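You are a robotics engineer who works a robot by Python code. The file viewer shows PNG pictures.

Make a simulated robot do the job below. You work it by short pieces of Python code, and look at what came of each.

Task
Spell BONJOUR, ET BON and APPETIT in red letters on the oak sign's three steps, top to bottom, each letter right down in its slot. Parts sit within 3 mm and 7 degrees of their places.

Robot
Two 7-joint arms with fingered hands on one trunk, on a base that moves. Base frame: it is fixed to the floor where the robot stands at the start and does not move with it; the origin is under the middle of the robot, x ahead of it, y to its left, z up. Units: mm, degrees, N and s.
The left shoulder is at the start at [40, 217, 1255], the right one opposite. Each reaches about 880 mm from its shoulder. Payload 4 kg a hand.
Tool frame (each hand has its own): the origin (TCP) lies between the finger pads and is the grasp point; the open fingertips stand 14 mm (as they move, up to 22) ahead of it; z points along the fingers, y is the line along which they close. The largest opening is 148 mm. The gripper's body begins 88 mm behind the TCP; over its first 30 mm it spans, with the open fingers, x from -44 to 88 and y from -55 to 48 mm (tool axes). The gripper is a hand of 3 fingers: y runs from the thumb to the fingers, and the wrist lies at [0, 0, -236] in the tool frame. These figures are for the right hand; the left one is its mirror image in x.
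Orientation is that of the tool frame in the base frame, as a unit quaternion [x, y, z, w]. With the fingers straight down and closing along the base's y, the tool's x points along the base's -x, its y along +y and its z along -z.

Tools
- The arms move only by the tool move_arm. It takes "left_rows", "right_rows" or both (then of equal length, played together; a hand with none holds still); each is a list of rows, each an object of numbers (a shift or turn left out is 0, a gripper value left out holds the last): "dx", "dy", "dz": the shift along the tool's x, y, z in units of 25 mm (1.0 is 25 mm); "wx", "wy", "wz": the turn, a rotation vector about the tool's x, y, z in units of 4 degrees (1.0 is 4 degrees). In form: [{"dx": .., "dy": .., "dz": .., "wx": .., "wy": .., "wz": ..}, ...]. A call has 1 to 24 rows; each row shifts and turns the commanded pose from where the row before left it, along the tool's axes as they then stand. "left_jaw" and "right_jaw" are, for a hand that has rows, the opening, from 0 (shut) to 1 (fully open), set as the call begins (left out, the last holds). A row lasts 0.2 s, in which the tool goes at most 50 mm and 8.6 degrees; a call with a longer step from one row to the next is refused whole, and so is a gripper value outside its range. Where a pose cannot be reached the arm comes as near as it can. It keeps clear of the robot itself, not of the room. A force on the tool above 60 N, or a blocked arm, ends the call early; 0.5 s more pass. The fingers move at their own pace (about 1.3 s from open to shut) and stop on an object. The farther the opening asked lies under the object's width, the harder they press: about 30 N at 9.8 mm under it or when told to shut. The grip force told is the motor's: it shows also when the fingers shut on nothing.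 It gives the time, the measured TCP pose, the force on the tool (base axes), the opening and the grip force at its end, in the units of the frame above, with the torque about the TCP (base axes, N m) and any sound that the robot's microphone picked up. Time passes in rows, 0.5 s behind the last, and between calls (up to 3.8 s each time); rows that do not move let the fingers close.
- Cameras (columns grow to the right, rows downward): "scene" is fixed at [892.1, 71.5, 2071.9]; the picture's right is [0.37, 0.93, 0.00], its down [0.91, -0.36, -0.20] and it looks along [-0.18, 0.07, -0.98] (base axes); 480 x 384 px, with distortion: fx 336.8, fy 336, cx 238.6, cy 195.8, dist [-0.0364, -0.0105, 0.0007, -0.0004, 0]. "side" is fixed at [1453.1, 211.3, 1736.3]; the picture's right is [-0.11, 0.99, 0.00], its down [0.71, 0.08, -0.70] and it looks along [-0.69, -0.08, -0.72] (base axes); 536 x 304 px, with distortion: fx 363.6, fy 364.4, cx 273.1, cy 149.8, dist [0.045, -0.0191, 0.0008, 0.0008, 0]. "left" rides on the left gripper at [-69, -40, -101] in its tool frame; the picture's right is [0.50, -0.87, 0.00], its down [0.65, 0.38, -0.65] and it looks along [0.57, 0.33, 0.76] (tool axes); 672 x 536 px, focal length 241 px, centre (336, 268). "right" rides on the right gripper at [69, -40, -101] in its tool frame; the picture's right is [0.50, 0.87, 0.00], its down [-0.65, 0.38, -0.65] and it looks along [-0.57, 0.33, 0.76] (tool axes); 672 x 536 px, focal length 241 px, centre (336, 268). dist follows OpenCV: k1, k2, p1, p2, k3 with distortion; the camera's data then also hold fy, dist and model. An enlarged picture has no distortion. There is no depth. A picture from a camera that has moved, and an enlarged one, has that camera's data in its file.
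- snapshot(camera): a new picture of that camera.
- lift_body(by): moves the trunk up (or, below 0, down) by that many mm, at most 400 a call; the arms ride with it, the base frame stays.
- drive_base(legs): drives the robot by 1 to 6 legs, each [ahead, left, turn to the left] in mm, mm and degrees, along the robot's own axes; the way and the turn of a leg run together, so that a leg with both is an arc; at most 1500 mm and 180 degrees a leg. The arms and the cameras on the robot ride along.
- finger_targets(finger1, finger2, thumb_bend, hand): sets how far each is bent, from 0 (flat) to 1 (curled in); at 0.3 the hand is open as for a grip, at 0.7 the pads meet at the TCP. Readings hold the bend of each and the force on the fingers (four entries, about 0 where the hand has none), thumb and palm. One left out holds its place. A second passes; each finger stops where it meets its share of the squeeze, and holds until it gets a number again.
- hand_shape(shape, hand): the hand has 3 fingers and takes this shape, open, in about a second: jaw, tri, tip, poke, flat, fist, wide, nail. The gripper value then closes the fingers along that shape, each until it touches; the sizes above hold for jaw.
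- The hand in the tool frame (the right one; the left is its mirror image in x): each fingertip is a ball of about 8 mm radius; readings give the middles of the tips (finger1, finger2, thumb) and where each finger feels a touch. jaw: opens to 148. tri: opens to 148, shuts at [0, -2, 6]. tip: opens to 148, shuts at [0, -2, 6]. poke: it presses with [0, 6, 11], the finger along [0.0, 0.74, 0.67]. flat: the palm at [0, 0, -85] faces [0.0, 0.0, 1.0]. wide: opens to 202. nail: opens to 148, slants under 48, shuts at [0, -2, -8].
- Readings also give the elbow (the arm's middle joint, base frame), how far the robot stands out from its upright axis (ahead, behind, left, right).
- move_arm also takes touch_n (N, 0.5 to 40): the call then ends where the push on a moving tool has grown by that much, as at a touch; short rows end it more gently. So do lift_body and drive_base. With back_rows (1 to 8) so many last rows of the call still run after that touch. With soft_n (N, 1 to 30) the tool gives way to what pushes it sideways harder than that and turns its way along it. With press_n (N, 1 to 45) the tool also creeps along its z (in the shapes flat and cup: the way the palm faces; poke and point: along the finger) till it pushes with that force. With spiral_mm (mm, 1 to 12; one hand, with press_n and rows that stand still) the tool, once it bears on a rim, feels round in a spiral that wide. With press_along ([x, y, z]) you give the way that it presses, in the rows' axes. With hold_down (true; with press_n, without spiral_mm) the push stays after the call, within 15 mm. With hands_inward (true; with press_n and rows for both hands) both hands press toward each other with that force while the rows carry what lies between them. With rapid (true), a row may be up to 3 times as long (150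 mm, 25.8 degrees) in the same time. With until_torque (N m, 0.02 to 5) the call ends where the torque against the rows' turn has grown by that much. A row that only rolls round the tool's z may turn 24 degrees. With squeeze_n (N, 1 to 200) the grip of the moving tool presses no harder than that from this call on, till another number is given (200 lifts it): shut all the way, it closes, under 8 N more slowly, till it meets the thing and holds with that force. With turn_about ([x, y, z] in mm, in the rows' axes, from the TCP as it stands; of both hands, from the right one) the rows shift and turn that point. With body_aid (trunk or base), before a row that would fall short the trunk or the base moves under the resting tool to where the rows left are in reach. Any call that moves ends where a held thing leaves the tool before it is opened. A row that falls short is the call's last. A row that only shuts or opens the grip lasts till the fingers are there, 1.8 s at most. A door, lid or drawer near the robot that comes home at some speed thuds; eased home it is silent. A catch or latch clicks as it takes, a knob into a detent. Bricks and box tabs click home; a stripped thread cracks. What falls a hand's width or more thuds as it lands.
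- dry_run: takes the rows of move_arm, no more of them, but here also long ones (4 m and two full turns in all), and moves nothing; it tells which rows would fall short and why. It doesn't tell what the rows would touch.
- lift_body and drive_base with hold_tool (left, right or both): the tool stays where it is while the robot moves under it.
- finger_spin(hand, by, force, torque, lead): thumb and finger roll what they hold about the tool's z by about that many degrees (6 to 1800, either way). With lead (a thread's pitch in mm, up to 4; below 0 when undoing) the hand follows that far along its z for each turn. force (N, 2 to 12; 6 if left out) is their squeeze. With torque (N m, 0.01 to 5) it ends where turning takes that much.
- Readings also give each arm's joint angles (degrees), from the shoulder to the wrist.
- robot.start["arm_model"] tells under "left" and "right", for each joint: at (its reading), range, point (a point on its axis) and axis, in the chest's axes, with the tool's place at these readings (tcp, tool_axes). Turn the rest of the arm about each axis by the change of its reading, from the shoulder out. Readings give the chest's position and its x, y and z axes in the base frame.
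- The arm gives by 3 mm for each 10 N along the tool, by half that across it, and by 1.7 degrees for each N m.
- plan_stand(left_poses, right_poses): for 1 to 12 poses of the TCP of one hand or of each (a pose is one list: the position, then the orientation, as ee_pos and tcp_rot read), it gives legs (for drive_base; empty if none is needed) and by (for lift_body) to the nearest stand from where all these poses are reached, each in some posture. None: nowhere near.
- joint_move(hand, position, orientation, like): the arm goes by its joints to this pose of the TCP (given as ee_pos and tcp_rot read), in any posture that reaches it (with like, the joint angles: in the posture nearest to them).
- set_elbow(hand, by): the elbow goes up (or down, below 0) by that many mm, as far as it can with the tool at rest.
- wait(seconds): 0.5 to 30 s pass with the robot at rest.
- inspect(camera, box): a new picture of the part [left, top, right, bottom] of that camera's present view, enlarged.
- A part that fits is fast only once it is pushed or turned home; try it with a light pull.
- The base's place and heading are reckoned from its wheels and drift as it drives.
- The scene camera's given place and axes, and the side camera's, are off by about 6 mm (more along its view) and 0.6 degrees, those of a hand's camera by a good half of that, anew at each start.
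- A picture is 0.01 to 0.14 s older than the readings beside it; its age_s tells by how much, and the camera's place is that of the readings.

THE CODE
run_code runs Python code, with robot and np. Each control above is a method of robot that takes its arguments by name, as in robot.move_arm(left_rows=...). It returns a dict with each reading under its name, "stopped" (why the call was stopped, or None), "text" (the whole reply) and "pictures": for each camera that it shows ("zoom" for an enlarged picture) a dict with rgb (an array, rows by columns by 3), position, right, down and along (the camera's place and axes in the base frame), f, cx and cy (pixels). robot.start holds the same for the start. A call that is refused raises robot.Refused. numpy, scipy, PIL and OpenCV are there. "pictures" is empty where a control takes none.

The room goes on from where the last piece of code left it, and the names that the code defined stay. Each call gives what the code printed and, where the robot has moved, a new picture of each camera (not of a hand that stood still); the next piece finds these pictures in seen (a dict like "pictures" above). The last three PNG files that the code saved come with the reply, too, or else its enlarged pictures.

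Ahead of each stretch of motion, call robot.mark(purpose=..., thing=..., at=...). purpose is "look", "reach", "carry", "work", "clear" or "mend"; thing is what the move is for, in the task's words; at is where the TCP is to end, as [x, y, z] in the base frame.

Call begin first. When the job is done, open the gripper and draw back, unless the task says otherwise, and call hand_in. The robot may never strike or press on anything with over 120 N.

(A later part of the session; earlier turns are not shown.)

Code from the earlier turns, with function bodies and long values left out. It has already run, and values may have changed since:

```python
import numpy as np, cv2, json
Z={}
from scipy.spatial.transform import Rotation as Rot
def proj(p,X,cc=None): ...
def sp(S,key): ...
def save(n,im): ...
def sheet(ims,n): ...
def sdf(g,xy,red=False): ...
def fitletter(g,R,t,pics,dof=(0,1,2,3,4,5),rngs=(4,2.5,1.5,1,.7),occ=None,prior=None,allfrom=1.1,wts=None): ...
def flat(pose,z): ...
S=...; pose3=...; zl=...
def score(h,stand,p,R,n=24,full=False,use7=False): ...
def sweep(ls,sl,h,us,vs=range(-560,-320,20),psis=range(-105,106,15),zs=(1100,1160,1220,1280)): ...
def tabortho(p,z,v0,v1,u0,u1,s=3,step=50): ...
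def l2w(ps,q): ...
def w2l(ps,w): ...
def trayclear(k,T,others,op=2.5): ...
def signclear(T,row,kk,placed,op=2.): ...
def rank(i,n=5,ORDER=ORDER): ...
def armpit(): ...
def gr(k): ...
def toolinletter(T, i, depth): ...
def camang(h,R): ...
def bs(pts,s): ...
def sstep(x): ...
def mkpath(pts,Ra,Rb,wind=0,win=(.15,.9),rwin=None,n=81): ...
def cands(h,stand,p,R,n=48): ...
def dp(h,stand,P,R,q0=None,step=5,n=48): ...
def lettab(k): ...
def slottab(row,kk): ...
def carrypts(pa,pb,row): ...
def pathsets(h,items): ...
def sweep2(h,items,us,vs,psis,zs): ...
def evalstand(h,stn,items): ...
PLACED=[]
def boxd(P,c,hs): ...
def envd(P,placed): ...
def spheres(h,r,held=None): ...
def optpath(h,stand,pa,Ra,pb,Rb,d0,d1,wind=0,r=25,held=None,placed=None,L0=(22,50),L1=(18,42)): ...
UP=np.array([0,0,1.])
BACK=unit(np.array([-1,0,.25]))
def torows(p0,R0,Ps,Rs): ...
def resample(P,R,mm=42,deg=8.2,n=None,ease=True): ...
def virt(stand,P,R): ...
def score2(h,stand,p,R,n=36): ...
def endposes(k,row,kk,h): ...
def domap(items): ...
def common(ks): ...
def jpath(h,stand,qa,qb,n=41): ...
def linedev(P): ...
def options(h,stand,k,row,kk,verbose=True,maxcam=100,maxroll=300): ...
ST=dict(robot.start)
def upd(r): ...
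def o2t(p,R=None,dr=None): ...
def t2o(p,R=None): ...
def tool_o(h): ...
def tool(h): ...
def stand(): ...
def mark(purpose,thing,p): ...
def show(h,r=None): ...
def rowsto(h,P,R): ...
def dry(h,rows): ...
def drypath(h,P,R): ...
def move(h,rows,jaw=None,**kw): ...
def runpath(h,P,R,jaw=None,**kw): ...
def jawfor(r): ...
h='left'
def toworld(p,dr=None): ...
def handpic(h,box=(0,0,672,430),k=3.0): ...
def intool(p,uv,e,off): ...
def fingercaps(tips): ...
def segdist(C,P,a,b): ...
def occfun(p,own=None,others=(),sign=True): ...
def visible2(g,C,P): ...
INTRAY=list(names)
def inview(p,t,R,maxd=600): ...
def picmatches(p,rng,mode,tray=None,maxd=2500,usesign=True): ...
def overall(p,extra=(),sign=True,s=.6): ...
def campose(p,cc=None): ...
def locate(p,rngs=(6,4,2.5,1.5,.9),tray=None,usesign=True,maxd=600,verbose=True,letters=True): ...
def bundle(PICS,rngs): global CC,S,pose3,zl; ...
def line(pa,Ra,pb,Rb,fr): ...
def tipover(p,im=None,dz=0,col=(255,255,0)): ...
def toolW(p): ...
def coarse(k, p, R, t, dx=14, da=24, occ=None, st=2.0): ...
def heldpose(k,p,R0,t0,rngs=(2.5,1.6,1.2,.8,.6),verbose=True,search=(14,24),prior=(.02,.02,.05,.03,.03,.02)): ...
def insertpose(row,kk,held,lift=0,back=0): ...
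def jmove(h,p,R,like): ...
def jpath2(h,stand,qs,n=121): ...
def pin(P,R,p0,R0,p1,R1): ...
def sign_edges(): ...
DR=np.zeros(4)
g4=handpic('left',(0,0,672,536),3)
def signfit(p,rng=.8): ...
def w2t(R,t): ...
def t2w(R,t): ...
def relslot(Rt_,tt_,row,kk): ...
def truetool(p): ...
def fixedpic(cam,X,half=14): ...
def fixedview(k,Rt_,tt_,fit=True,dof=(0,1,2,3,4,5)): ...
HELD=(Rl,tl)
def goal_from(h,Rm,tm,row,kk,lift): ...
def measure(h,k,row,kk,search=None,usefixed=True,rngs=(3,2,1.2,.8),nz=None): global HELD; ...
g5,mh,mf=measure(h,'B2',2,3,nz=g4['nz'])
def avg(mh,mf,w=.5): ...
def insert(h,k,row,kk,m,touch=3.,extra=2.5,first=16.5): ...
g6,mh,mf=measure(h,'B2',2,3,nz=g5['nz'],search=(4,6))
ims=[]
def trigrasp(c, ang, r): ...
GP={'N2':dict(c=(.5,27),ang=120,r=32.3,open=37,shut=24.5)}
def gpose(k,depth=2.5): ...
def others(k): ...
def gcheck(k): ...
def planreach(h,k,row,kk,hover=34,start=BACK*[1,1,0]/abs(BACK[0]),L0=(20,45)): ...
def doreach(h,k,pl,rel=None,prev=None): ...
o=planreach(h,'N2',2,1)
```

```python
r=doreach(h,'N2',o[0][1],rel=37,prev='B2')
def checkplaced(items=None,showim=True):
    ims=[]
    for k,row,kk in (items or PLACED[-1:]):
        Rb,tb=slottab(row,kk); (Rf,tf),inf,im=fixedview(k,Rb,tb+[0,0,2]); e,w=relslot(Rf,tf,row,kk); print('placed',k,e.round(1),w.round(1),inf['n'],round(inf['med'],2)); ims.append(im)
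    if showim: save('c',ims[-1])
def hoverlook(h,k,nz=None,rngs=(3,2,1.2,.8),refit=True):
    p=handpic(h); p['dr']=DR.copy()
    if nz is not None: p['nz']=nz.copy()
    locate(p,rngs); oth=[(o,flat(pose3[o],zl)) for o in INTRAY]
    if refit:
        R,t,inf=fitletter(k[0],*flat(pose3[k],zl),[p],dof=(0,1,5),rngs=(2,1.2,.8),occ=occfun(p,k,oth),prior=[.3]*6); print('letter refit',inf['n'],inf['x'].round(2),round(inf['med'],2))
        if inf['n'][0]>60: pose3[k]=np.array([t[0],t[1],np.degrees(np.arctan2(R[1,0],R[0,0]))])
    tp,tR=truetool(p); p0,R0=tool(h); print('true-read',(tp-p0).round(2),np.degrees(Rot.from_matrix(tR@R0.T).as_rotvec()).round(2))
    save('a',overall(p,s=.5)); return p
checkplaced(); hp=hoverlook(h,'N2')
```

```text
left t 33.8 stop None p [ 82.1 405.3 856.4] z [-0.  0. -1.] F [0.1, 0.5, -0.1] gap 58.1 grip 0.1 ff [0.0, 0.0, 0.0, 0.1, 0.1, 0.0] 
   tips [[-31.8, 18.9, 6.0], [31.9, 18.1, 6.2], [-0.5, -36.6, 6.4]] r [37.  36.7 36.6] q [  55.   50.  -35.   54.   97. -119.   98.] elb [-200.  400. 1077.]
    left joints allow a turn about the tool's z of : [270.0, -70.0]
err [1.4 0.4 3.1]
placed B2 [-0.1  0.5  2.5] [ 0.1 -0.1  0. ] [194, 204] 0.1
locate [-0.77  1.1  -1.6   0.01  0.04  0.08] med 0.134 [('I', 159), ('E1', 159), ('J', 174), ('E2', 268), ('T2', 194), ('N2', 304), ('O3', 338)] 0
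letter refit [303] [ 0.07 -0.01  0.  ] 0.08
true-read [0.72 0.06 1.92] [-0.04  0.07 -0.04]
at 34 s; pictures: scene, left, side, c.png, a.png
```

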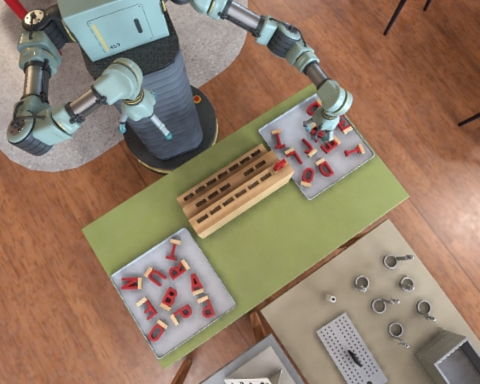

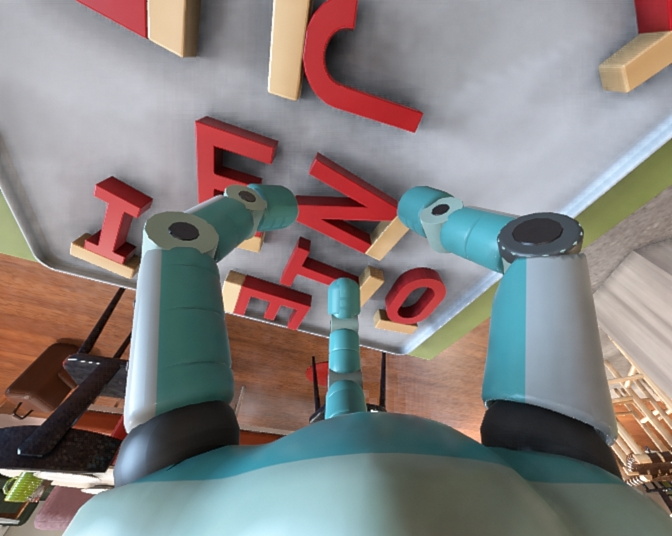

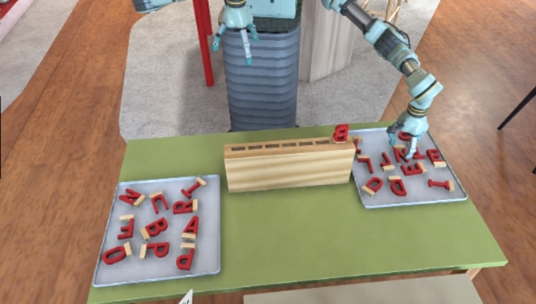

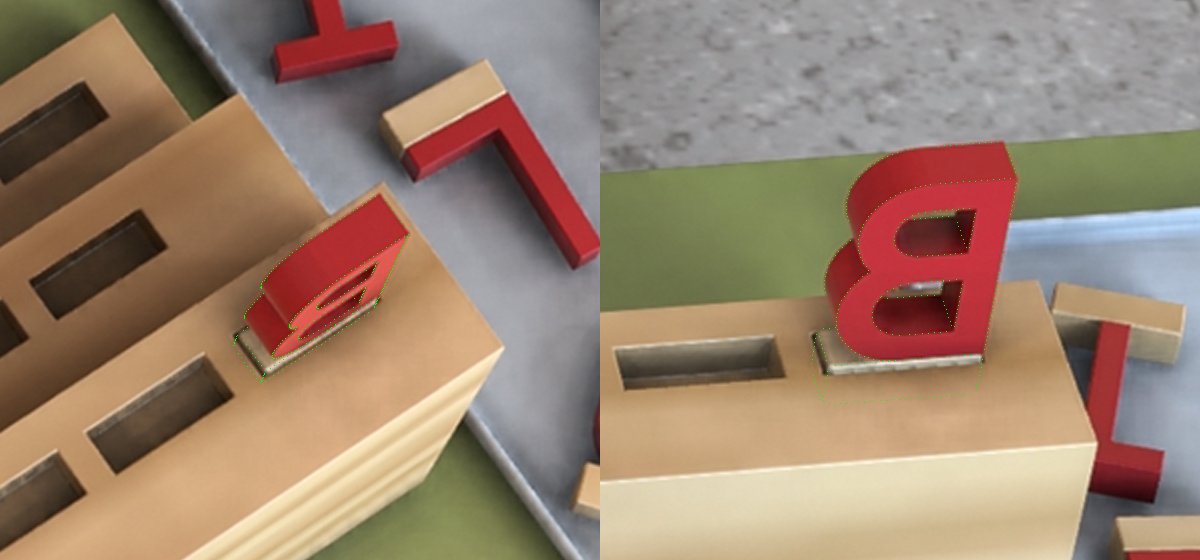

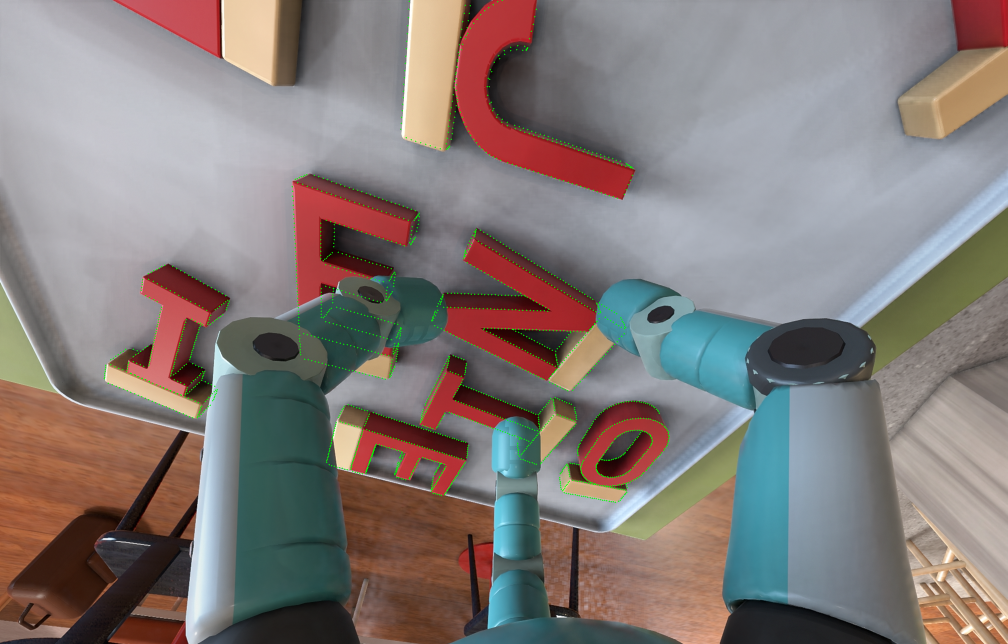

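```python
def descend(h,k,hp,depth=2.7,touch=6):
    pt,Rt=gpose(k,depth); Ra,ta=lettab(k); pg,Rg=ta+Ra@pt,Ra@Rt; tp,tR=truetool(hp); p0,R0=tool(h); M=Rg@tR.T
    pr,Rr=p0+(pg-tp),M@R0; mark('reach','letter '+k[0],pr); d=p0[2]-pr[2]
    P,R=line(p0,R0,pr+[0,0,d*.72],Rr,[.6,1]); zs=[z for z in(d*.72-5*np.arange(1,12)) if z>5]+[3,1,0]
    r=move(h,rowsto(h,np.vstack([P,[pr+[0,0,z] for z in zs]]),np.concatenate([R,[Rr]*len(zs)])),touch_n=touch); show(h,r); print('err',(tool(h)[0]-pr).round(1)); return r
def close(h,k,sq=10,look=True):
    global HELD
    mark('work','letter '+k[0],tool(h)[0]); r=move(h,[{}],jaw=max(0,jawfor(GP[k]['shut'])),squeeze_n=sq); show(h,r)
    g=handpic(h,(215,130,480,355),4); g['dr']=DR.copy(); pt,Rt=gpose(k,1.5)
    Rl,tl,im=heldpose(k,g,Rt.T,-Rt.T@pt,search=(14,21)); HELD=(Rl,tl); save('b',im)
    if h+'_touch' in r: print('touch in letter',((np.array([t for t in r[h+'_touch'] if t is not None])-tl)@Rl).round(1).tolist())
    return r
r=descend(h,'N2',hp)
if not r['stopped']: r=close(h,'N2')
```

```text
left t 36.5 stop stopped in row 9 (left hand): the force on the tool changed by as much as was asked; the commanded pose now lies on the row's line, as far along as the tool got p [ 79.3 405.6 819.3] z [ 0.    0.01 -1.  ] F [-0.3, 0.9, 2.3] gap 58.4 grip 0.0 ff [0.1, 1.7, 0.0, 0.1, 0.0, 0.0] 
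   tips [[-31.8, 18.9, 6.0], [31.9, 18.1, 6.2], [-0.5, -36.6, 6.4]] r [37.  36.7 36.6] q [  51.   49.  -34.   52.   93. -113.   93.] elb [-205.  393. 1063.]
    left_touch : [None, [32.0, 17.0, 15.4], None]
    left joints allow a turn about the tool's z of : [260.0, -80.0]
    stopped in row 9 (left hand) : the force on the tool changed by as much as was asked; the commanded pose now lies on the row's line, as far along as the tool got
err [-0.7  0.8  1.7]
at 37 s; pictures: scene, left, side
```

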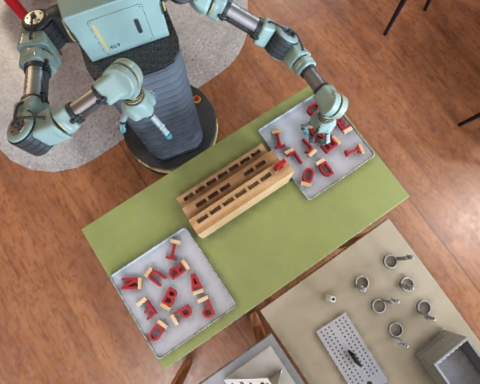

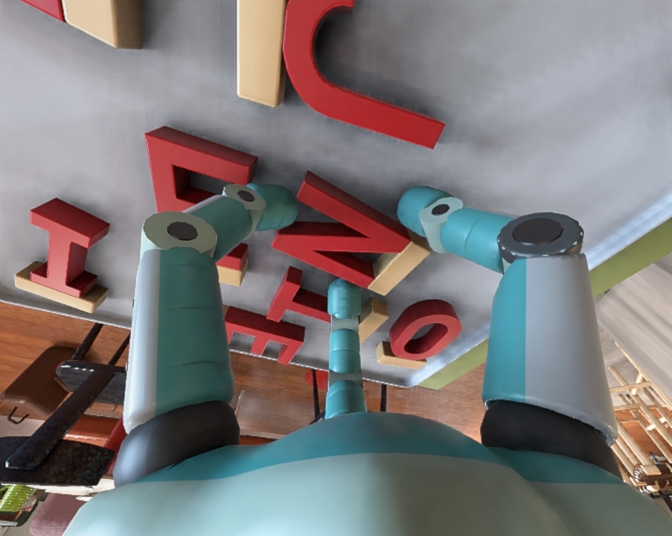

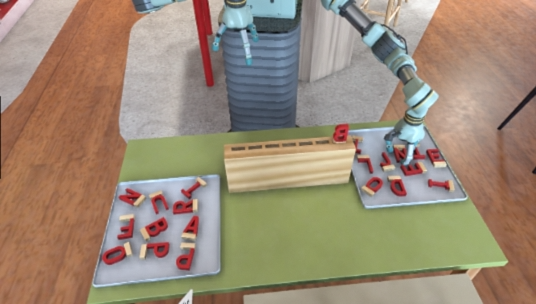

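```python
hp2=hoverlook(h,'N2',nz=hp['nz']); tp,tR=truetool(hp2); Ra,ta=lettab('N2'); print('tcp in letter',(tp-ta)@Ra)
r=close(h,'N2')
```

```text
locate [-0.96 -1.06  0.24 -0.06  0.04 -0.03] med 0.13 [('I', 237), ('E1', 143), ('J', 143), ('E2', 162), ('T2', 170), ('N2', 312), ('O3', 331)] 0
letter refit [314] [-0.    0.11 -0.06] 0.08
true-read [ 1.03 -0.15 -0.8 ] [0.05 0.03 0.05]
tcp in letter [-0.03 26.46  1.67]
left t 37.8 stop None p [ 79.4 405.1 819. ] z [ 0.  0. -1.] F [0.0, -0.5, 1.7] gap 41.9 grip 9.1 ff [4.1, 12.2, 0.0, 0.1, 8.7, 0.0] 
   tips [[-18.5, 9.6, 4.5], [25.9, 17.5, 6.9], [-0.1, -26.0, 5.4]] r [20.8 31.3 26. ] q [  51.   48.  -34.   52.   93. -113.   93.] elb [-205.  393. 1063.]
    left_mean force : [-0.29, 0.03, 1.49]
    left_touch : [[-15.7, 11.4, 3.9], [23.1, 11.5, 6.9], [2.8, -23.4, 4.7]]
    right_mean force : [-0.22, 0.11, -0.2]
    left joints allow a turn about the tool's z of : [260.0, -80.0]
held n [223] med 0.07 tips in letter [[3.3, 45.3, -3.7], [-25.7, 10.8, -5.4], [24.9, 11.6, -4.0]] sdf [5.6 5.7 4.9] turn [ 1.1 -0.1 -0.1]
touch in letter [[0.3, 43.8, -3.1], [-19.1, 10.2, -5.4], [21.2, 10.4, -3.3]]
at 38 s; pictures: scene, left, side, a.png, b.png
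```

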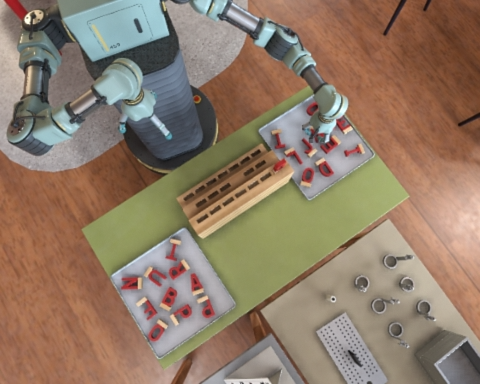

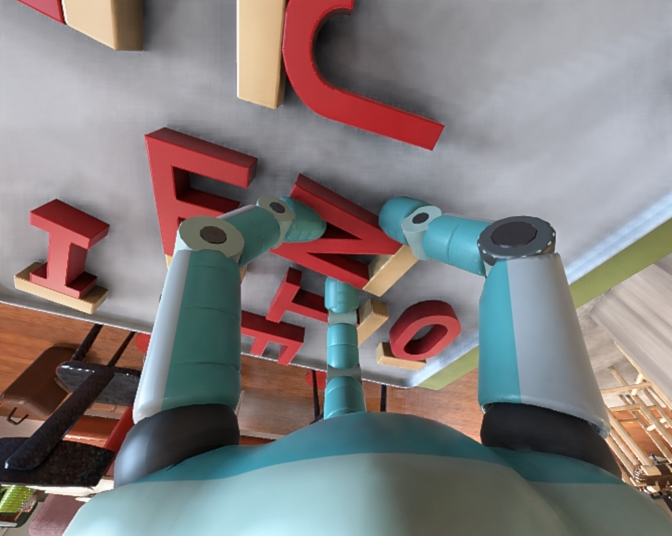

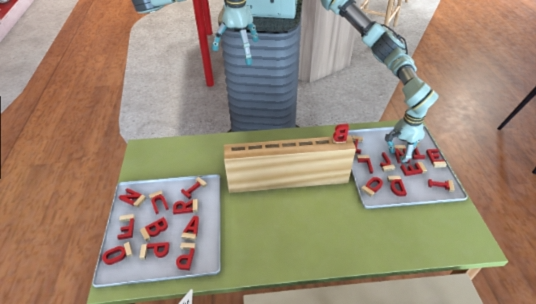

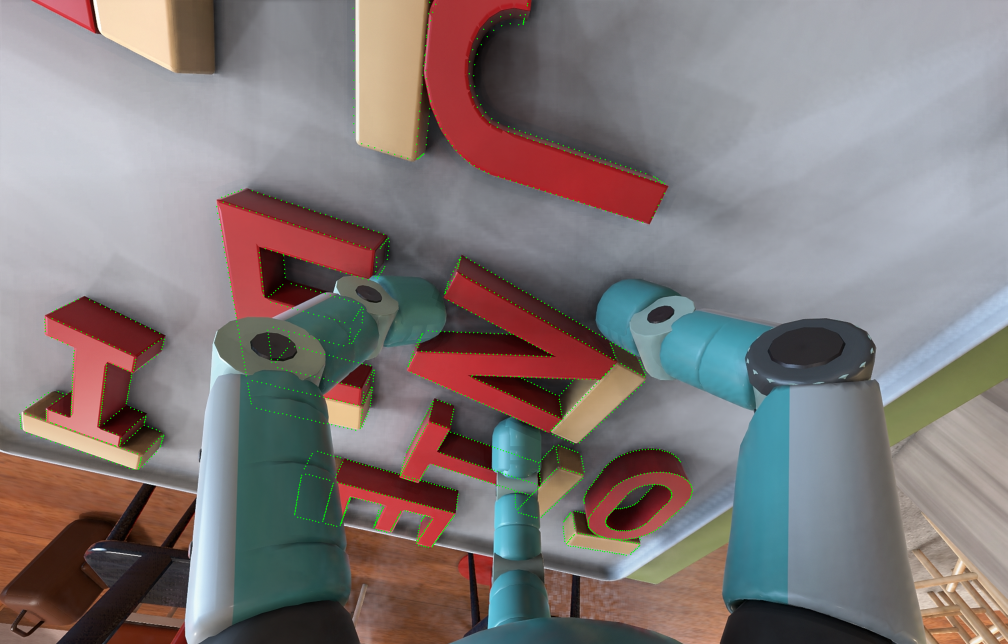

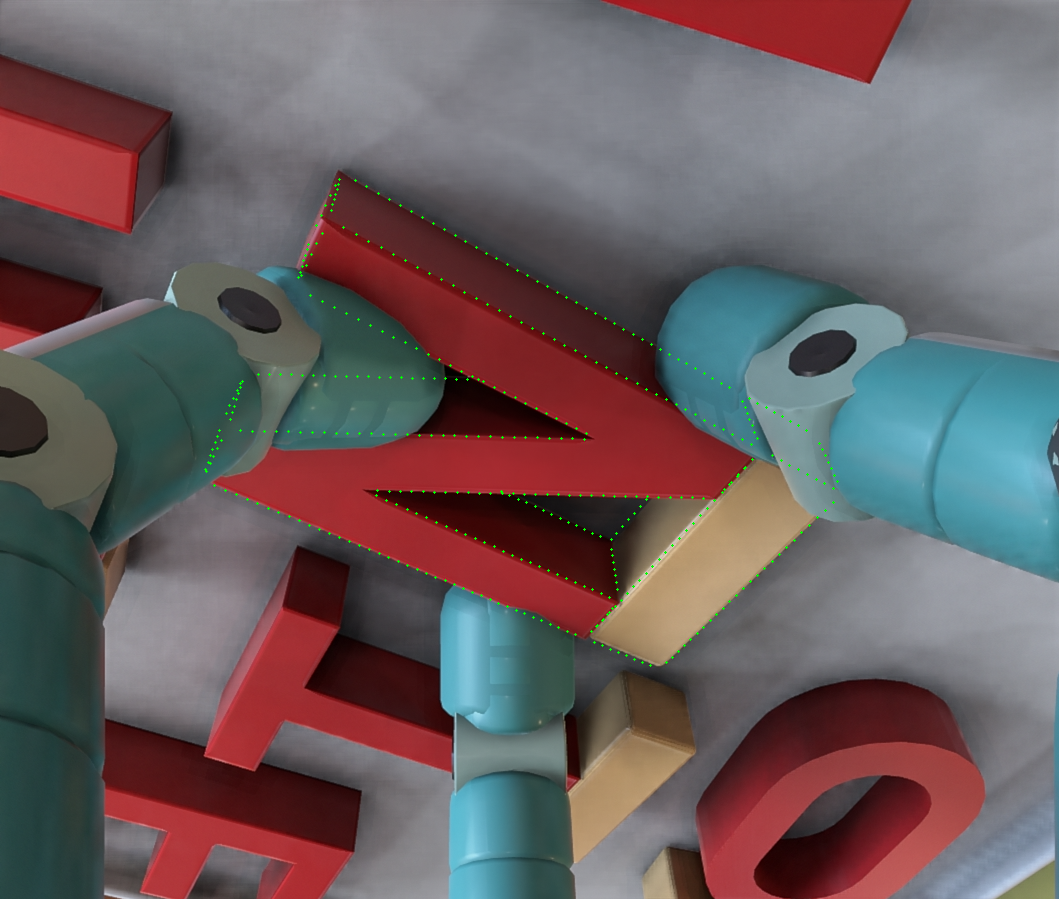

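```python
def plancarry(h,k,row,kk,lift=21,maxroll=310):
    Rl,tl=HELD; p0,R0=tool(h); pb,Rb=insertpose(row,kk,HELD,lift=lift); stn=stand(); q0=np.array(ST[h+'_joint angles']); r1=mkpath([p0,pb],R0,Rb,0,n=2)[2]; o=[]
    rr=np.linalg.norm(np.array(ST[h+'_fingertips'])[:,:2],axis=1).max()
    for w in(-1,0,1):
        if abs(r1+360*w)>maxroll: continue
        pl=optpath(h,stn,p0,R0,pb,Rb,UP,BACK,w,r=rr,held=(-Rl.T@tl,Rl.T)); d=dp(h,stn,pl['P'],pl['R'],q0=q0,step=10)
        if d: o.append((d['cost']+2*abs(pl['roll']),pl,d))
    o.sort(key=lambda x:x[0]); out=None
    for c,pl,d in o:
        dr=drypath(h,pl['P'],pl['R']); print('carry roll %d len %d m %d jump %d viol %.0f'%(pl['roll'],pl['len'],d['m'],d['jump'],pl['viol']),d['q'][-1].round(),'dry:',dr)
        if dr is None and out is None and d['jump']<60: out=pl; break
    return out
def docarry(h,k,pl,row,kk):
    if k in INTRAY: INTRAY.remove(k)
    mark('carry','letter '+k[0],insertpose(row,kk,HELD,lift=2)[0]); r=runpath(h,pl['P'],pl['R']); show(h,r); return r
pl=plancarry(h,'N2',2,1)
if pl:
    r=docarry(h,'N2',pl,2,1); g,mh,mf=measure(h,'N2',2,1,search=(6,9))
```

```text
carry roll -7 len 462 m 23 jump 9 viol 1 [ 31.  24. -40. 107. -15. -75. 144.] dry: None
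rows 15 err [-1.8 -1.7  0.8] [-0.25 -0.1  -0.52]
left t 41.2 stop None p [ 131.3   46.9 1007.4] z [ 1.   -0.01 -0.02] F [0.5, -0.2, -0.7] gap 41.5 grip 9.6 ff [1.8, 11.4, 0.0, 0.0, 9.9, 0.0] 
   tips [[-18.3, 12.9, 4.2], [26.3, 14.6, 5.1], [-0.1, -26.0, 5.4]] r [22.4 30.1 26. ] q [ 34.  27. -46. 109. -13. -79. 150.] elb [-240.  281.  940.]
    left_touch : [[-13.9, 14.9, 4.1], [23.7, 11.1, 5.5], [3.3, -23.1, 4.5]]
    left joints allow a turn about the tool's z of : [360.0, -70.0]
held n [226] med 0.06 tips in letter [[2.0, 49.5, -1.8], [-24.1, 13.2, -2.1], [24.3, 12.8, -3.0]] sdf [6.4 4.1 4.3] turn [-0.5 -0.6  3.6]
locate [-0.39  0.12  0.29 -0.05  0.14  0.07] med 0.129 [('I', 182)] 236
hand cam (array([-0.73, -4.04, 19.03]), array([-3.91,  0.61, -1.11]))
fixed (array([-2.13, -4.46, 20.1 ]), array([-4.1 ,  1.43, -1.46])) ([181, 232], 0.13)
at 41 s; pictures: scene, left, side, a.png, b.png
```

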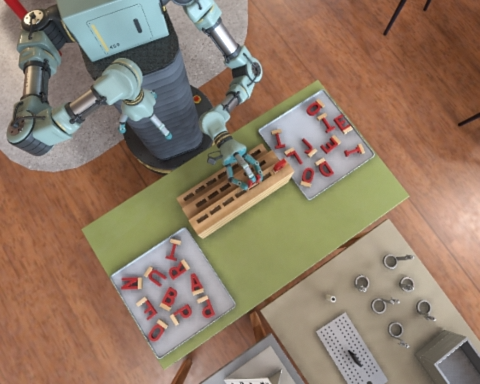

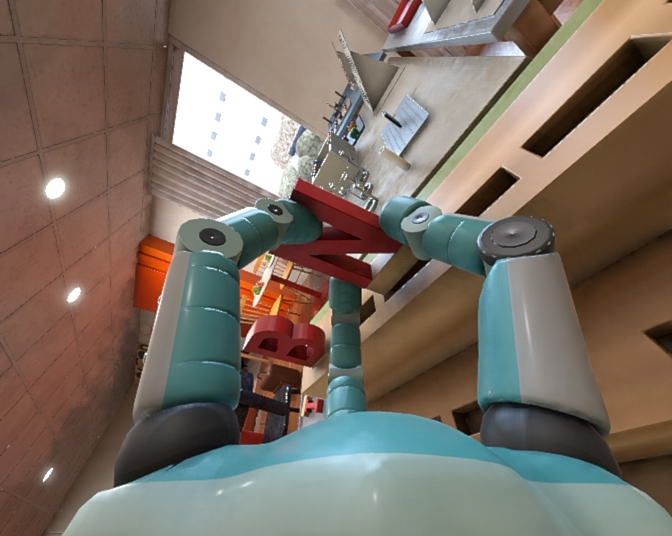

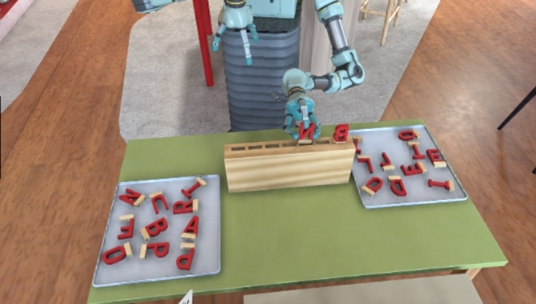

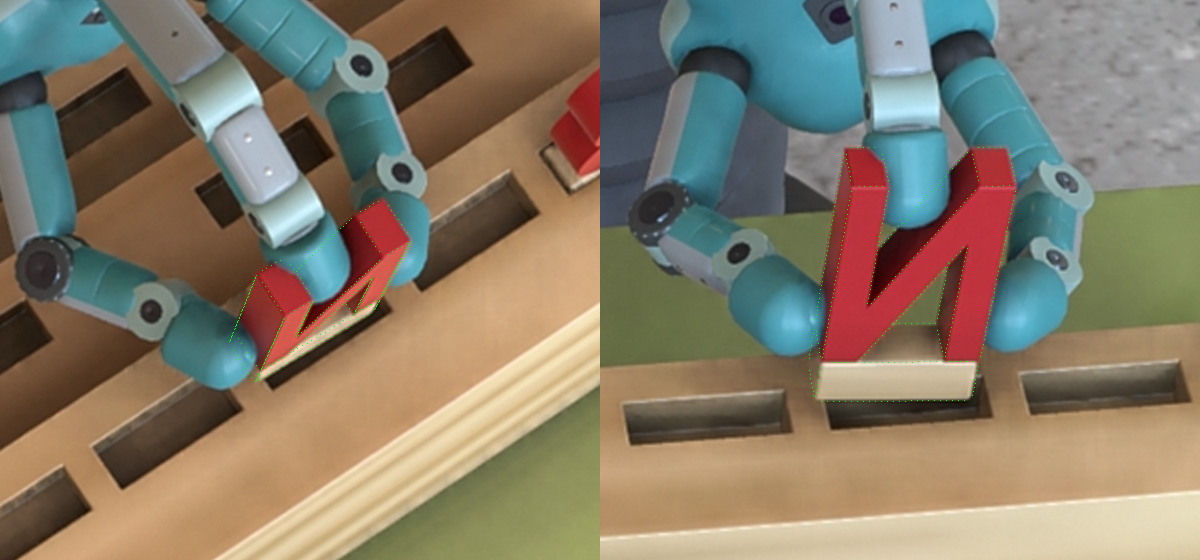

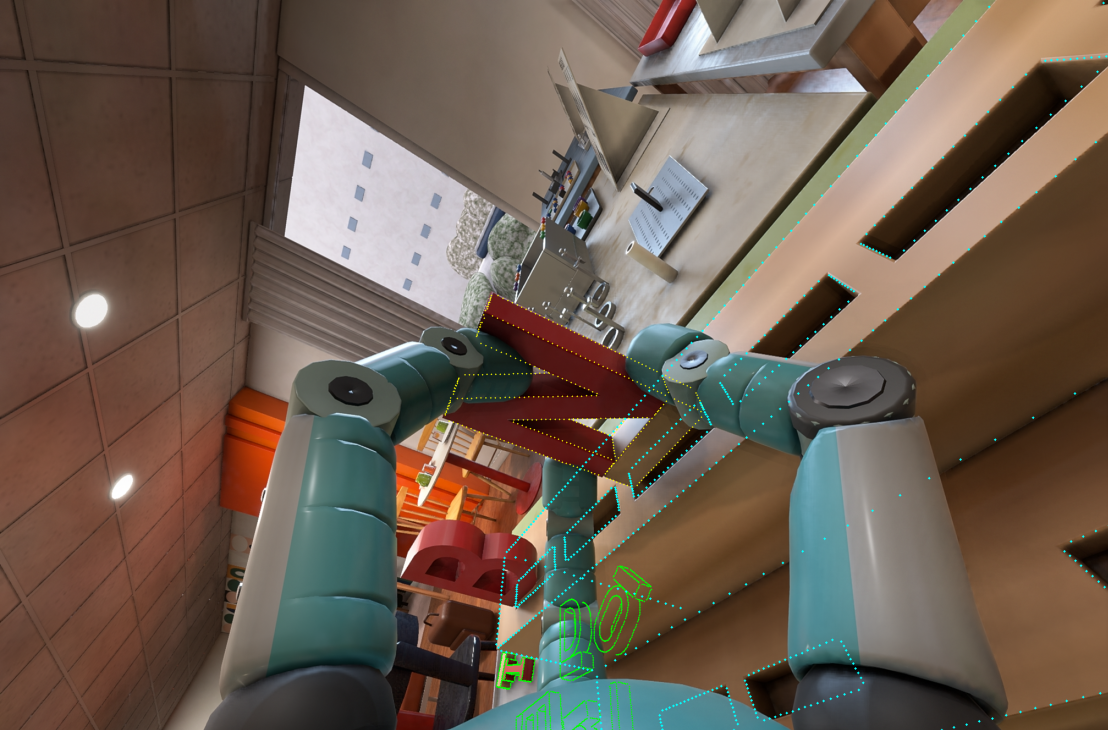

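```python
def jointfit(k,p,m):
    R,t=t2w(*m); ps=[fixedpic(c,t+R@[0,15,0]) for c in('scene','side')]
    tp,tR=truetool(p); tRw,tpw=t2w(tR,tp); o=occfun(dict(tool=(tpw,tRw),tips=p['tips'],dr=np.zeros(4)),None,[(k2,t2w(*slottab(r2,kk2))) for k2,r2,kk2 in PLACED],True)
    R,t,inf=fitletter(k[0],R,t,[p]+ps,rngs=(2,1.2,.8,.7),occ=o,prior=(.05,.05,.05,.1,.1,.1),wts=[1.3,1,1]); return w2t(R,t),inf
def measure(h,k,row,kk,search=(6,9),rngs=(3,2,1.2,.8),nz=None,pics=True):
    global HELD
    p=handpic(h,(0,0,672,536),3); p['dr']=DR.copy()
    if nz is not None: p['nz']=nz.copy()
    Rl,tl,im=heldpose(k,p,*HELD,search=search); locate(p,rngs)
    tp,tR=truetool(p); Rm,tm=tR@Rl,tp+tR@tl; print('hand cam',relslot(Rm,tm,row,kk))
    (Rj,tj),inf=jointfit(k,p,(Rm,tm)); print('joint   ',relslot(Rj,tj,row,kk),inf['n'],round(inf['med'],2)); HELD=(tR.T@Rj,tR.T@(tj-tp))
    if pics:
        _,_,im2=fixedview(k,Rj,tj,False); save('a',im2); save('b',overall(p,[(k[0],)+t2w(Rj,tj)],s=.55)[:730])
    return p,(Rj,tj)
def insert(h,k,row,kk,m,touch=4.,extra=1.,first=17.):
    pg,Rg=goal_from(h,*m,row,kk,0); p0,R0=tool(h); mark('carry','letter '+k[0],pg+[0,0,2])
    z0=p0[2]-pg[2]; P,R=line(p0,R0,pg+[0,0,first],Rg,[.6,1] if z0<23 else [.4,.8,1]); zs=[16.4,15.2,13.8,12,9.5,7,5,3.6,2.4,1.2,0,-1]
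    P=np.vstack([P,[pg+[0,0,z] for z in zs]]); R=np.concatenate([R,[Rg]*len(zs)])
    r=move(h,rowsto(h,P,R),touch_n=touch); show(h,r); print('left to seat',(tool(h)[0]-pg-[0,0,2]).round(1)); return r
(Rj,tj),inf=jointfit('N2',g,mh); print(relslot(Rj,tj,2,1),inf)
r=insert(h,'N2',2,1,(Rj,tj)); g,m=measure(h,'N2',2,1,nz=g['nz'],search=(4,6))
```

```text
(array([-2.13, -4.55, 19.95]), array([-4.17,  1.38, -1.48])) {'n': [222, 143, 194], 'med': 0.13338172184704133, 'x': array([ 0.39,  0.87,  0.79, -0.78, -0.34,  0.26])}
left t 44.3 stop stopped in row 13 (left hand): the force on the tool changed by as much as was asked; the commanded pose now lies on the row's line, as far along as the tool got p [131.8  49.1 991.7] z [1.   0.02 0.01] F [-0.6, -0.4, 0.8] gap 41.3 grip 9.4 ff [1.7, 10.6, 0.0, 0.0, 11.6, 0.0] 
   tips [[-20.4, 10.6, 4.9], [25.9, 16.1, 6.4], [-0.1, -26.0, 5.4]] r [23.  30.5 26. ] q [ 33.  26. -47. 106. -18. -78. 150.] elb [-247.  279.  931.]
    left_touch : [[-16.1, 13.1, 3.8], [23.5, 11.0, 5.8], [2.9, -23.4, 5.0]]
    left joints allow a turn about the tool's z of : [360.0, -60.0]
    stopped in row 13 (left hand) : the force on the tool changed by as much as was asked; the commanded pose now lies on the row's line, as far along as the tool got
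left to seat [-0.7  0.7  2.5]
held n [229] med 0.10 tips in letter [[3.4, 49.6, -2.4], [-26.1, 13.4, -3.6], [23.4, 12.8, -3.3]] sdf [7.6 6.1 3.4] turn [-0.7 -0.1 -1.1]
locate [-0.8  -0.04  0.74  0.04 -0.02 -0.08] med 0.078 [] 189
hand cam (array([0.8 , 1.2 , 4.77]), array([ 1.19, -0.31,  0.55]))
joint    (array([-0.83,  0.58,  5.62]), array([0.81, 0.91, 0.19])) [193, 119, 161] 0.14
at 44 s; pictures: scene, left, side, a.png, b.png
```

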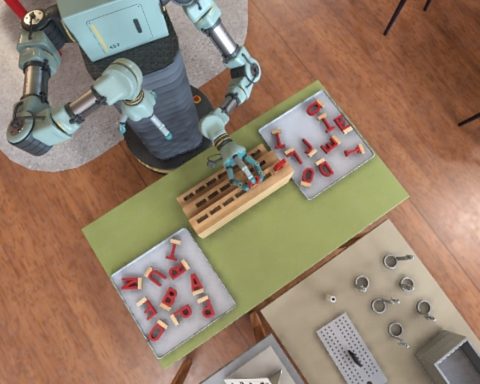

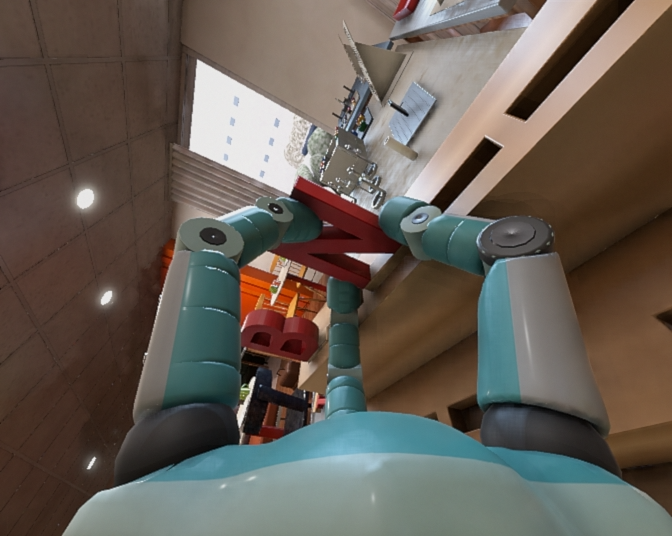

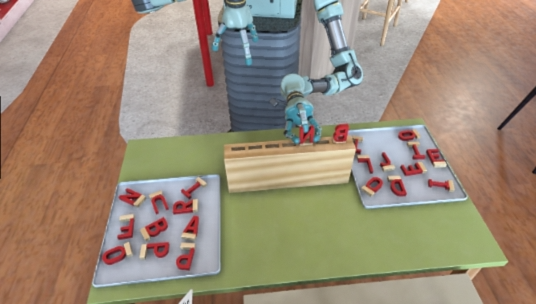

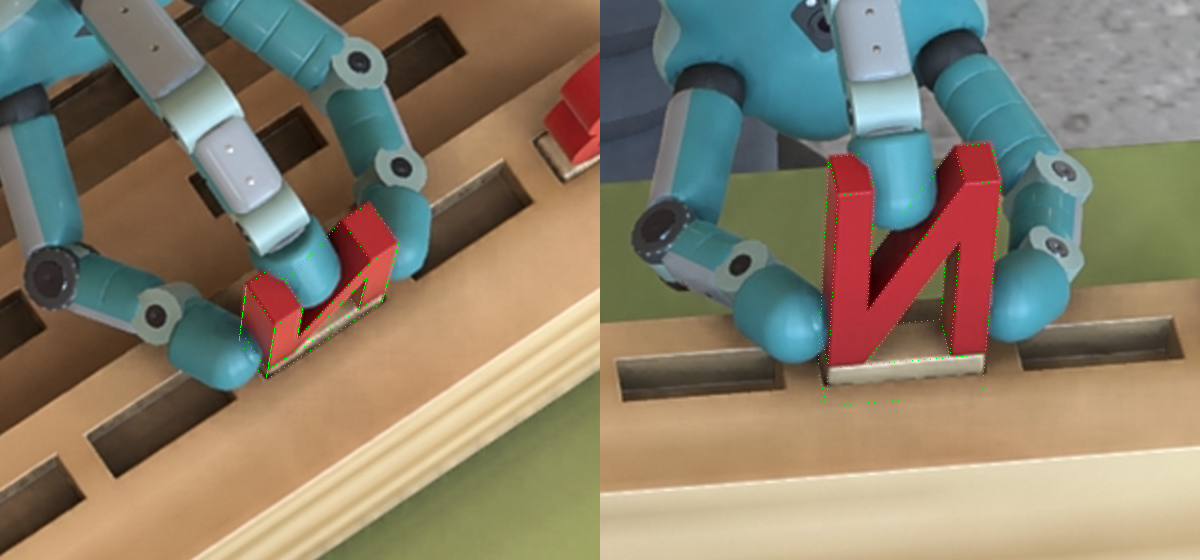

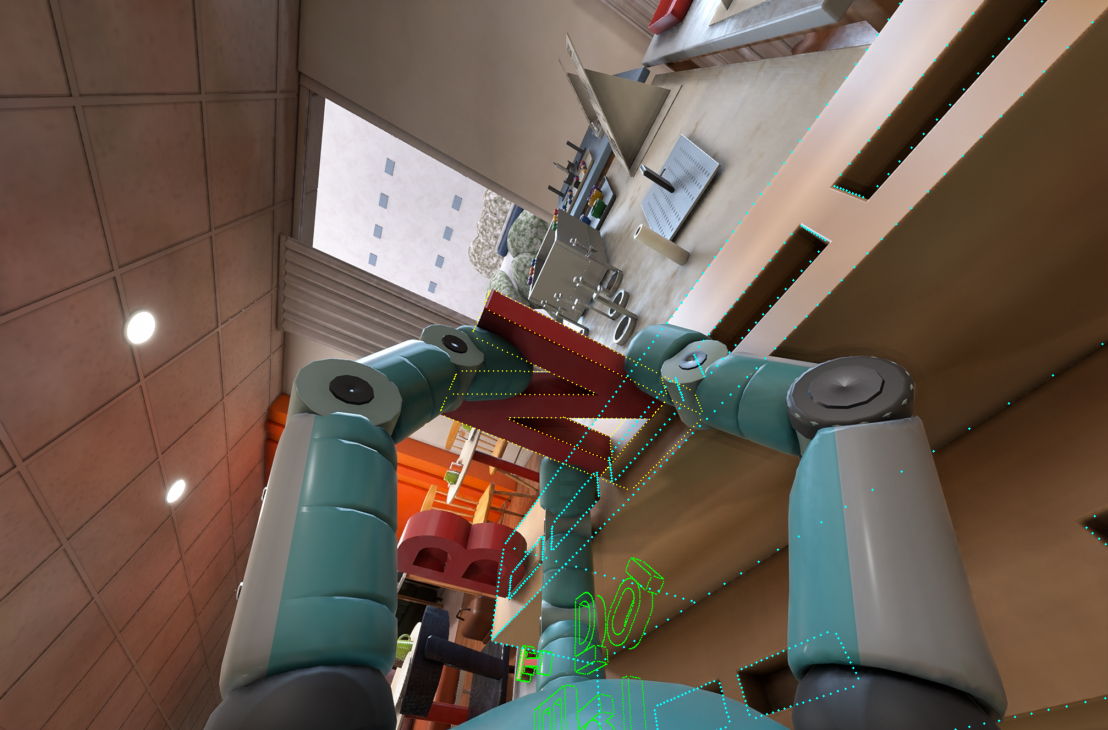

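```python
PLACED.append(('N2',2,1))
GP['J']=dict(c=(9.3,42),ang=90,r=16.7,open=20.5,shut=8)
def doreach(h,k,pl,rel=None,prev=None,up=0):
    Pr,Rr=resample(pl['P'],pl['R']); jo=jawfor(GP[k]['open']); p0,R0=tool(h)
    if rel is not None:
        Pr=Pr+np.outer(np.clip(np.linspace(1.6,-.6,len(Pr)),0,1),[0,0,up]); Pr=np.vstack([p0+[0,0,up*.6],p0+[0,0,up],Pr]); Rr=np.concatenate([[R0,R0],Rr])
    rows=rowsto(h,Pr,Rr)
    if rel is not None:
        n=len(rows); same=abs(rel-GP[k]['open'])<=1; c=n if (same and n<=24) else max(6,n-24)
        if n>34: c=n//2
        if c==n: mark('reach','letter '+k[0],Pr[-1])
        else: mark('clear','letter '+prev[0],Pr[c-1])
        r=move(h,rows[:c],jo if same else jawfor(rel)); rows=rows[c:]
        if r['stopped']: show(h,r); return r
    while rows:
        mark('reach','letter '+k[0],Pr[-1]); c=len(rows) if len(rows)<=24 else len(rows)//2
        r=move(h,rows[:c],jo); rows=rows[c:]
        if r['stopped']: break
    show(h,r); print('err',(tool(h)[0]-Pr[-1]).round(1)); return r
gcheck('J'); o=planreach(h,'J',2,0)
```

```text
J open tips [[29.8, 42.0], [-1.0, 24.2], [-1.0, 59.8]] own [3.8 1.9 1.9] tray [42.  38.8 31.4]
cost 5022 | reach roll 139 m 21 jump 11 viol 2 [  51.   41.  -23.   58.   91. -130.  -28.] | carry roll 188 m 23 jump 10 [  62.   29.  -85.  104.    7. -105. -144.]
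cost 7134 | reach roll 139 m 21 jump 11 viol 2 [  51.   41.  -23.   58.   91. -130.  -28.] | carry roll -171 m 8 jump 14 [ 30.  11. -34. 104. -22. -71. 163.]
cost 35129 | reach roll -220 m 5 jump 289 viol 2 [  53.   44.  -31.   58.   95. -125.  -28.] | carry roll 188 m 23 jump 10 [  62.   29.  -85.  104.    7. -105. -144.]
cam 30 dry reach: None | dry all: None
at 44 s; pictures: scene, side
```

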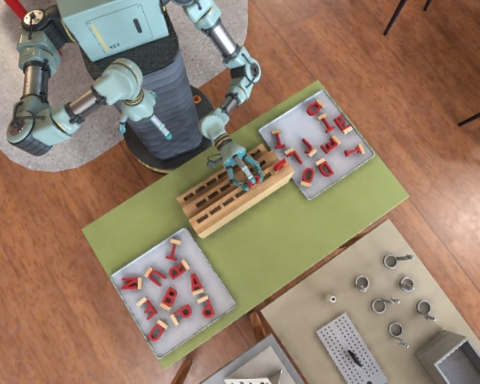

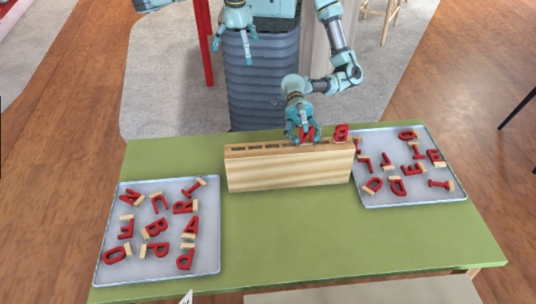

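```python
r=doreach(h,'J',o[0][1],rel=36,prev='N2',up=3.5); checkplaced(); hp=hoverlook(h,'J')
```

```text
left t 50.5 stop None p [ 88.9 346.9 853.8] z [-0.  0. -1.] F [0.6, -0.2, -0.1] gap 25.7 grip 0.1 ff [0.0, 0.0, 0.1, 0.0, 0.1, 0.0] 
   tips [[-16.9, 10.2, 6.0], [18.0, 9.7, 5.9], [1.2, -21.1, 4.8]] r [19.7 20.4 21.1] q [  60.   50.  -52.   60.  104. -113.  -29.] elb [-190.  391. 1094.]
    left joints allow a turn about the tool's z of : [140.0, -200.0]
err [0.3 3.3 0.5]
placed N2 [-0.  -0.1  2.1] [-0.  -0.2 -0.1] [222, 230] 0.12
locate [-1.96 -0.2   0.14 -0.01  0.07  0.06] med 0.138 [('I', 62), ('D', 184), ('O2', 239), ('E1', 64), ('J', 133), ('L', 86), ('E2', 204), ('T2', 222), ('T3', 244)] 135
letter refit [134] [0.12 0.19 0.22] 0.11
true-read [-0.71 -1.65 -0.23] [ 0.08 -0.04  0.  ]
at 51 s; pictures: scene, left, side, c.png, a.png
```

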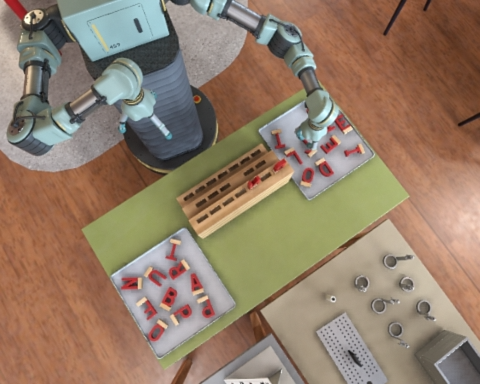

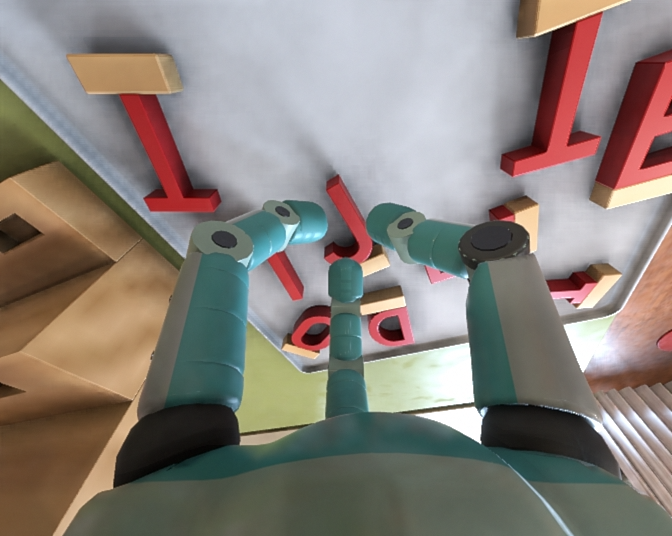

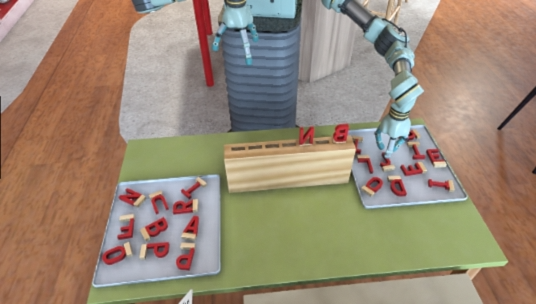

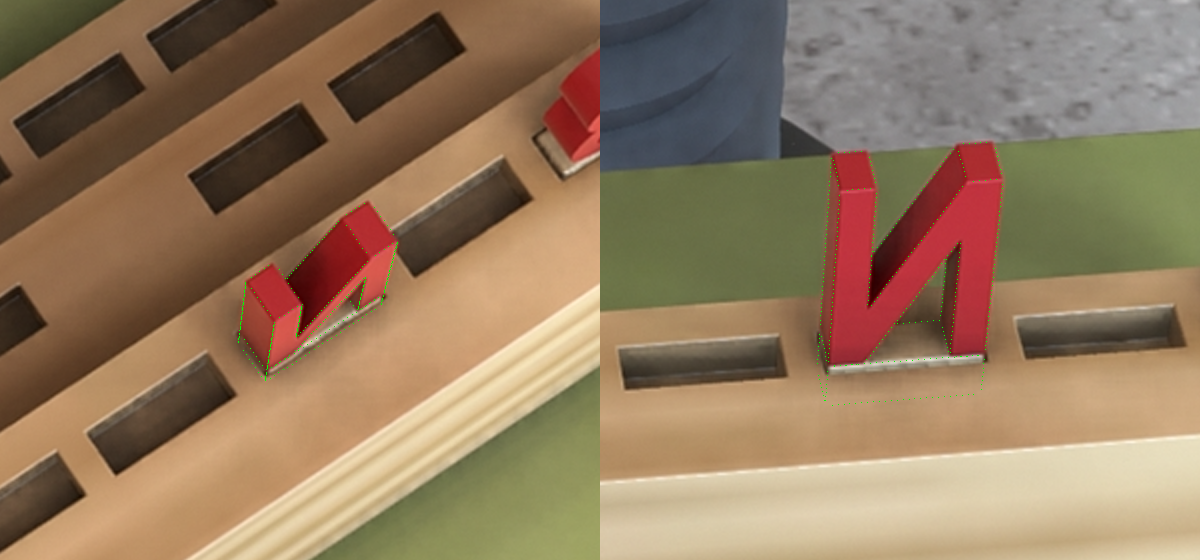

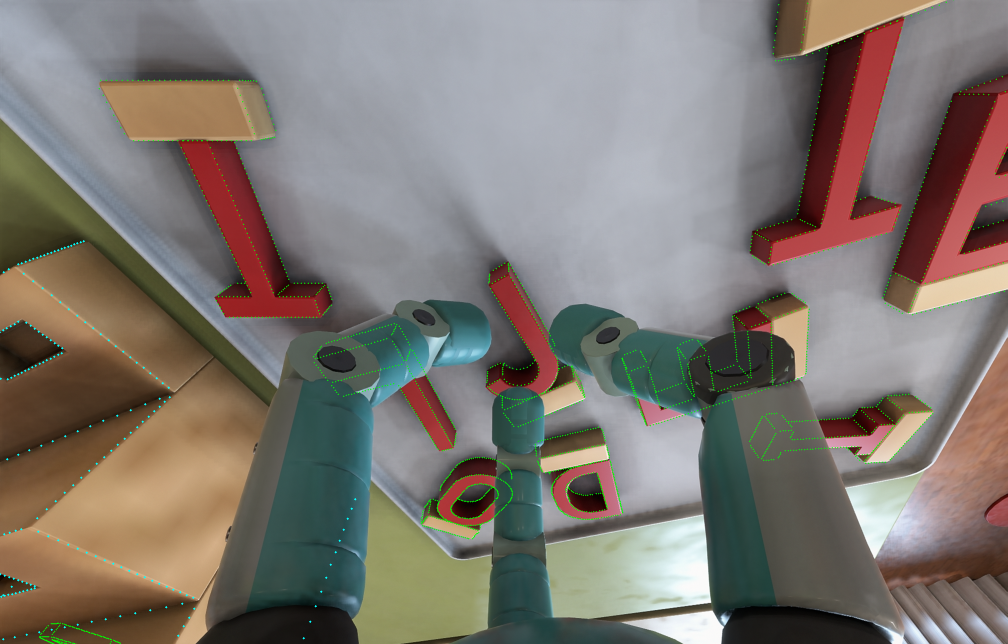

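```python
def floortouch(h,r):
    t=[x for x in (r.get(h+'_touch') or []) if x is not None]; return all(x[2]>12 for x in t)
def grasp(h,k,hp,depth=2.9,sq=10):
    pt,Rt=gpose(k,depth); tp,_=truetool(hp); z0=tool(h)[0][2]; want=z0-(tp[2]-zl-depth)
    r=descend(h,k,hp,depth)
    if r['stopped'] and tool(h)[0][2]-want>3.5: print('stopped high, not closing'); return None
    return close(h,k,sq)
r=grasp(h,'J',hp)
```

```text
left t 52.5 stop None p [ 89.7 344.1 821. ] z [ 0. -0. -1.] F [0.1, 0.2, 1.4] gap 25.7 grip 0.1 ff [0.0, 1.1, 0.0, 0.0, 0.0, 0.1] 
   tips [[-16.9, 10.2, 6.0], [18.0, 9.7, 5.9], [1.2, -21.1, 4.8]] r [19.7 20.4 21.1] q [  57.   48.  -51.   57.  100. -108.  -33.] elb [-193.  387. 1080.]
    left_touch : [None, [27.7, 15.5, 4.4], None]
    left joints allow a turn about the tool's z of : [140.0, -210.0]
err [ 0.7 -1.1  1. ]
left t 53.8 stop None p [ 89.7 344.4 820.6] z [ 0. -0. -1.] F [0.3, 0.6, -0.5] gap 11.5 grip 9.4 ff [0.2, 0.9, 0.0, 0.1, 1.0, 0.0] 
   tips [[-10.5, 7.4, 6.3], [7.7, 4.5, 7.2], [-0.1, -17.1, 5.8]] r [12.8  8.9 17.1] q [  57.   48.  -51.   57.  100. -108.  -33.] elb [-193.  387. 1080.]
    left_mean force : [0.14, -0.16, 0.4]
    left_touch : [None, [7.9, -1.5, 7.4], [-0.4, -10.4, 6.5]]
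    right_mean force : [0.03, -0.28, -0.08]
    left joints allow a turn about the tool's z of : [140.0, -210.0]
held n [105] med 0.07 tips in letter [[-0.3, 52.9, -5.8], [2.1, 34.7, -6.0], [23.9, 41.9, -4.6]] sdf [9.3 6.9 5.9] turn [2.3 0.6 1.6]
touch in letter [[8.1, 34.3, -6.1], [17.3, 42.4, -5.4]]
at 54 s; pictures: scene, left, side, b.png
```

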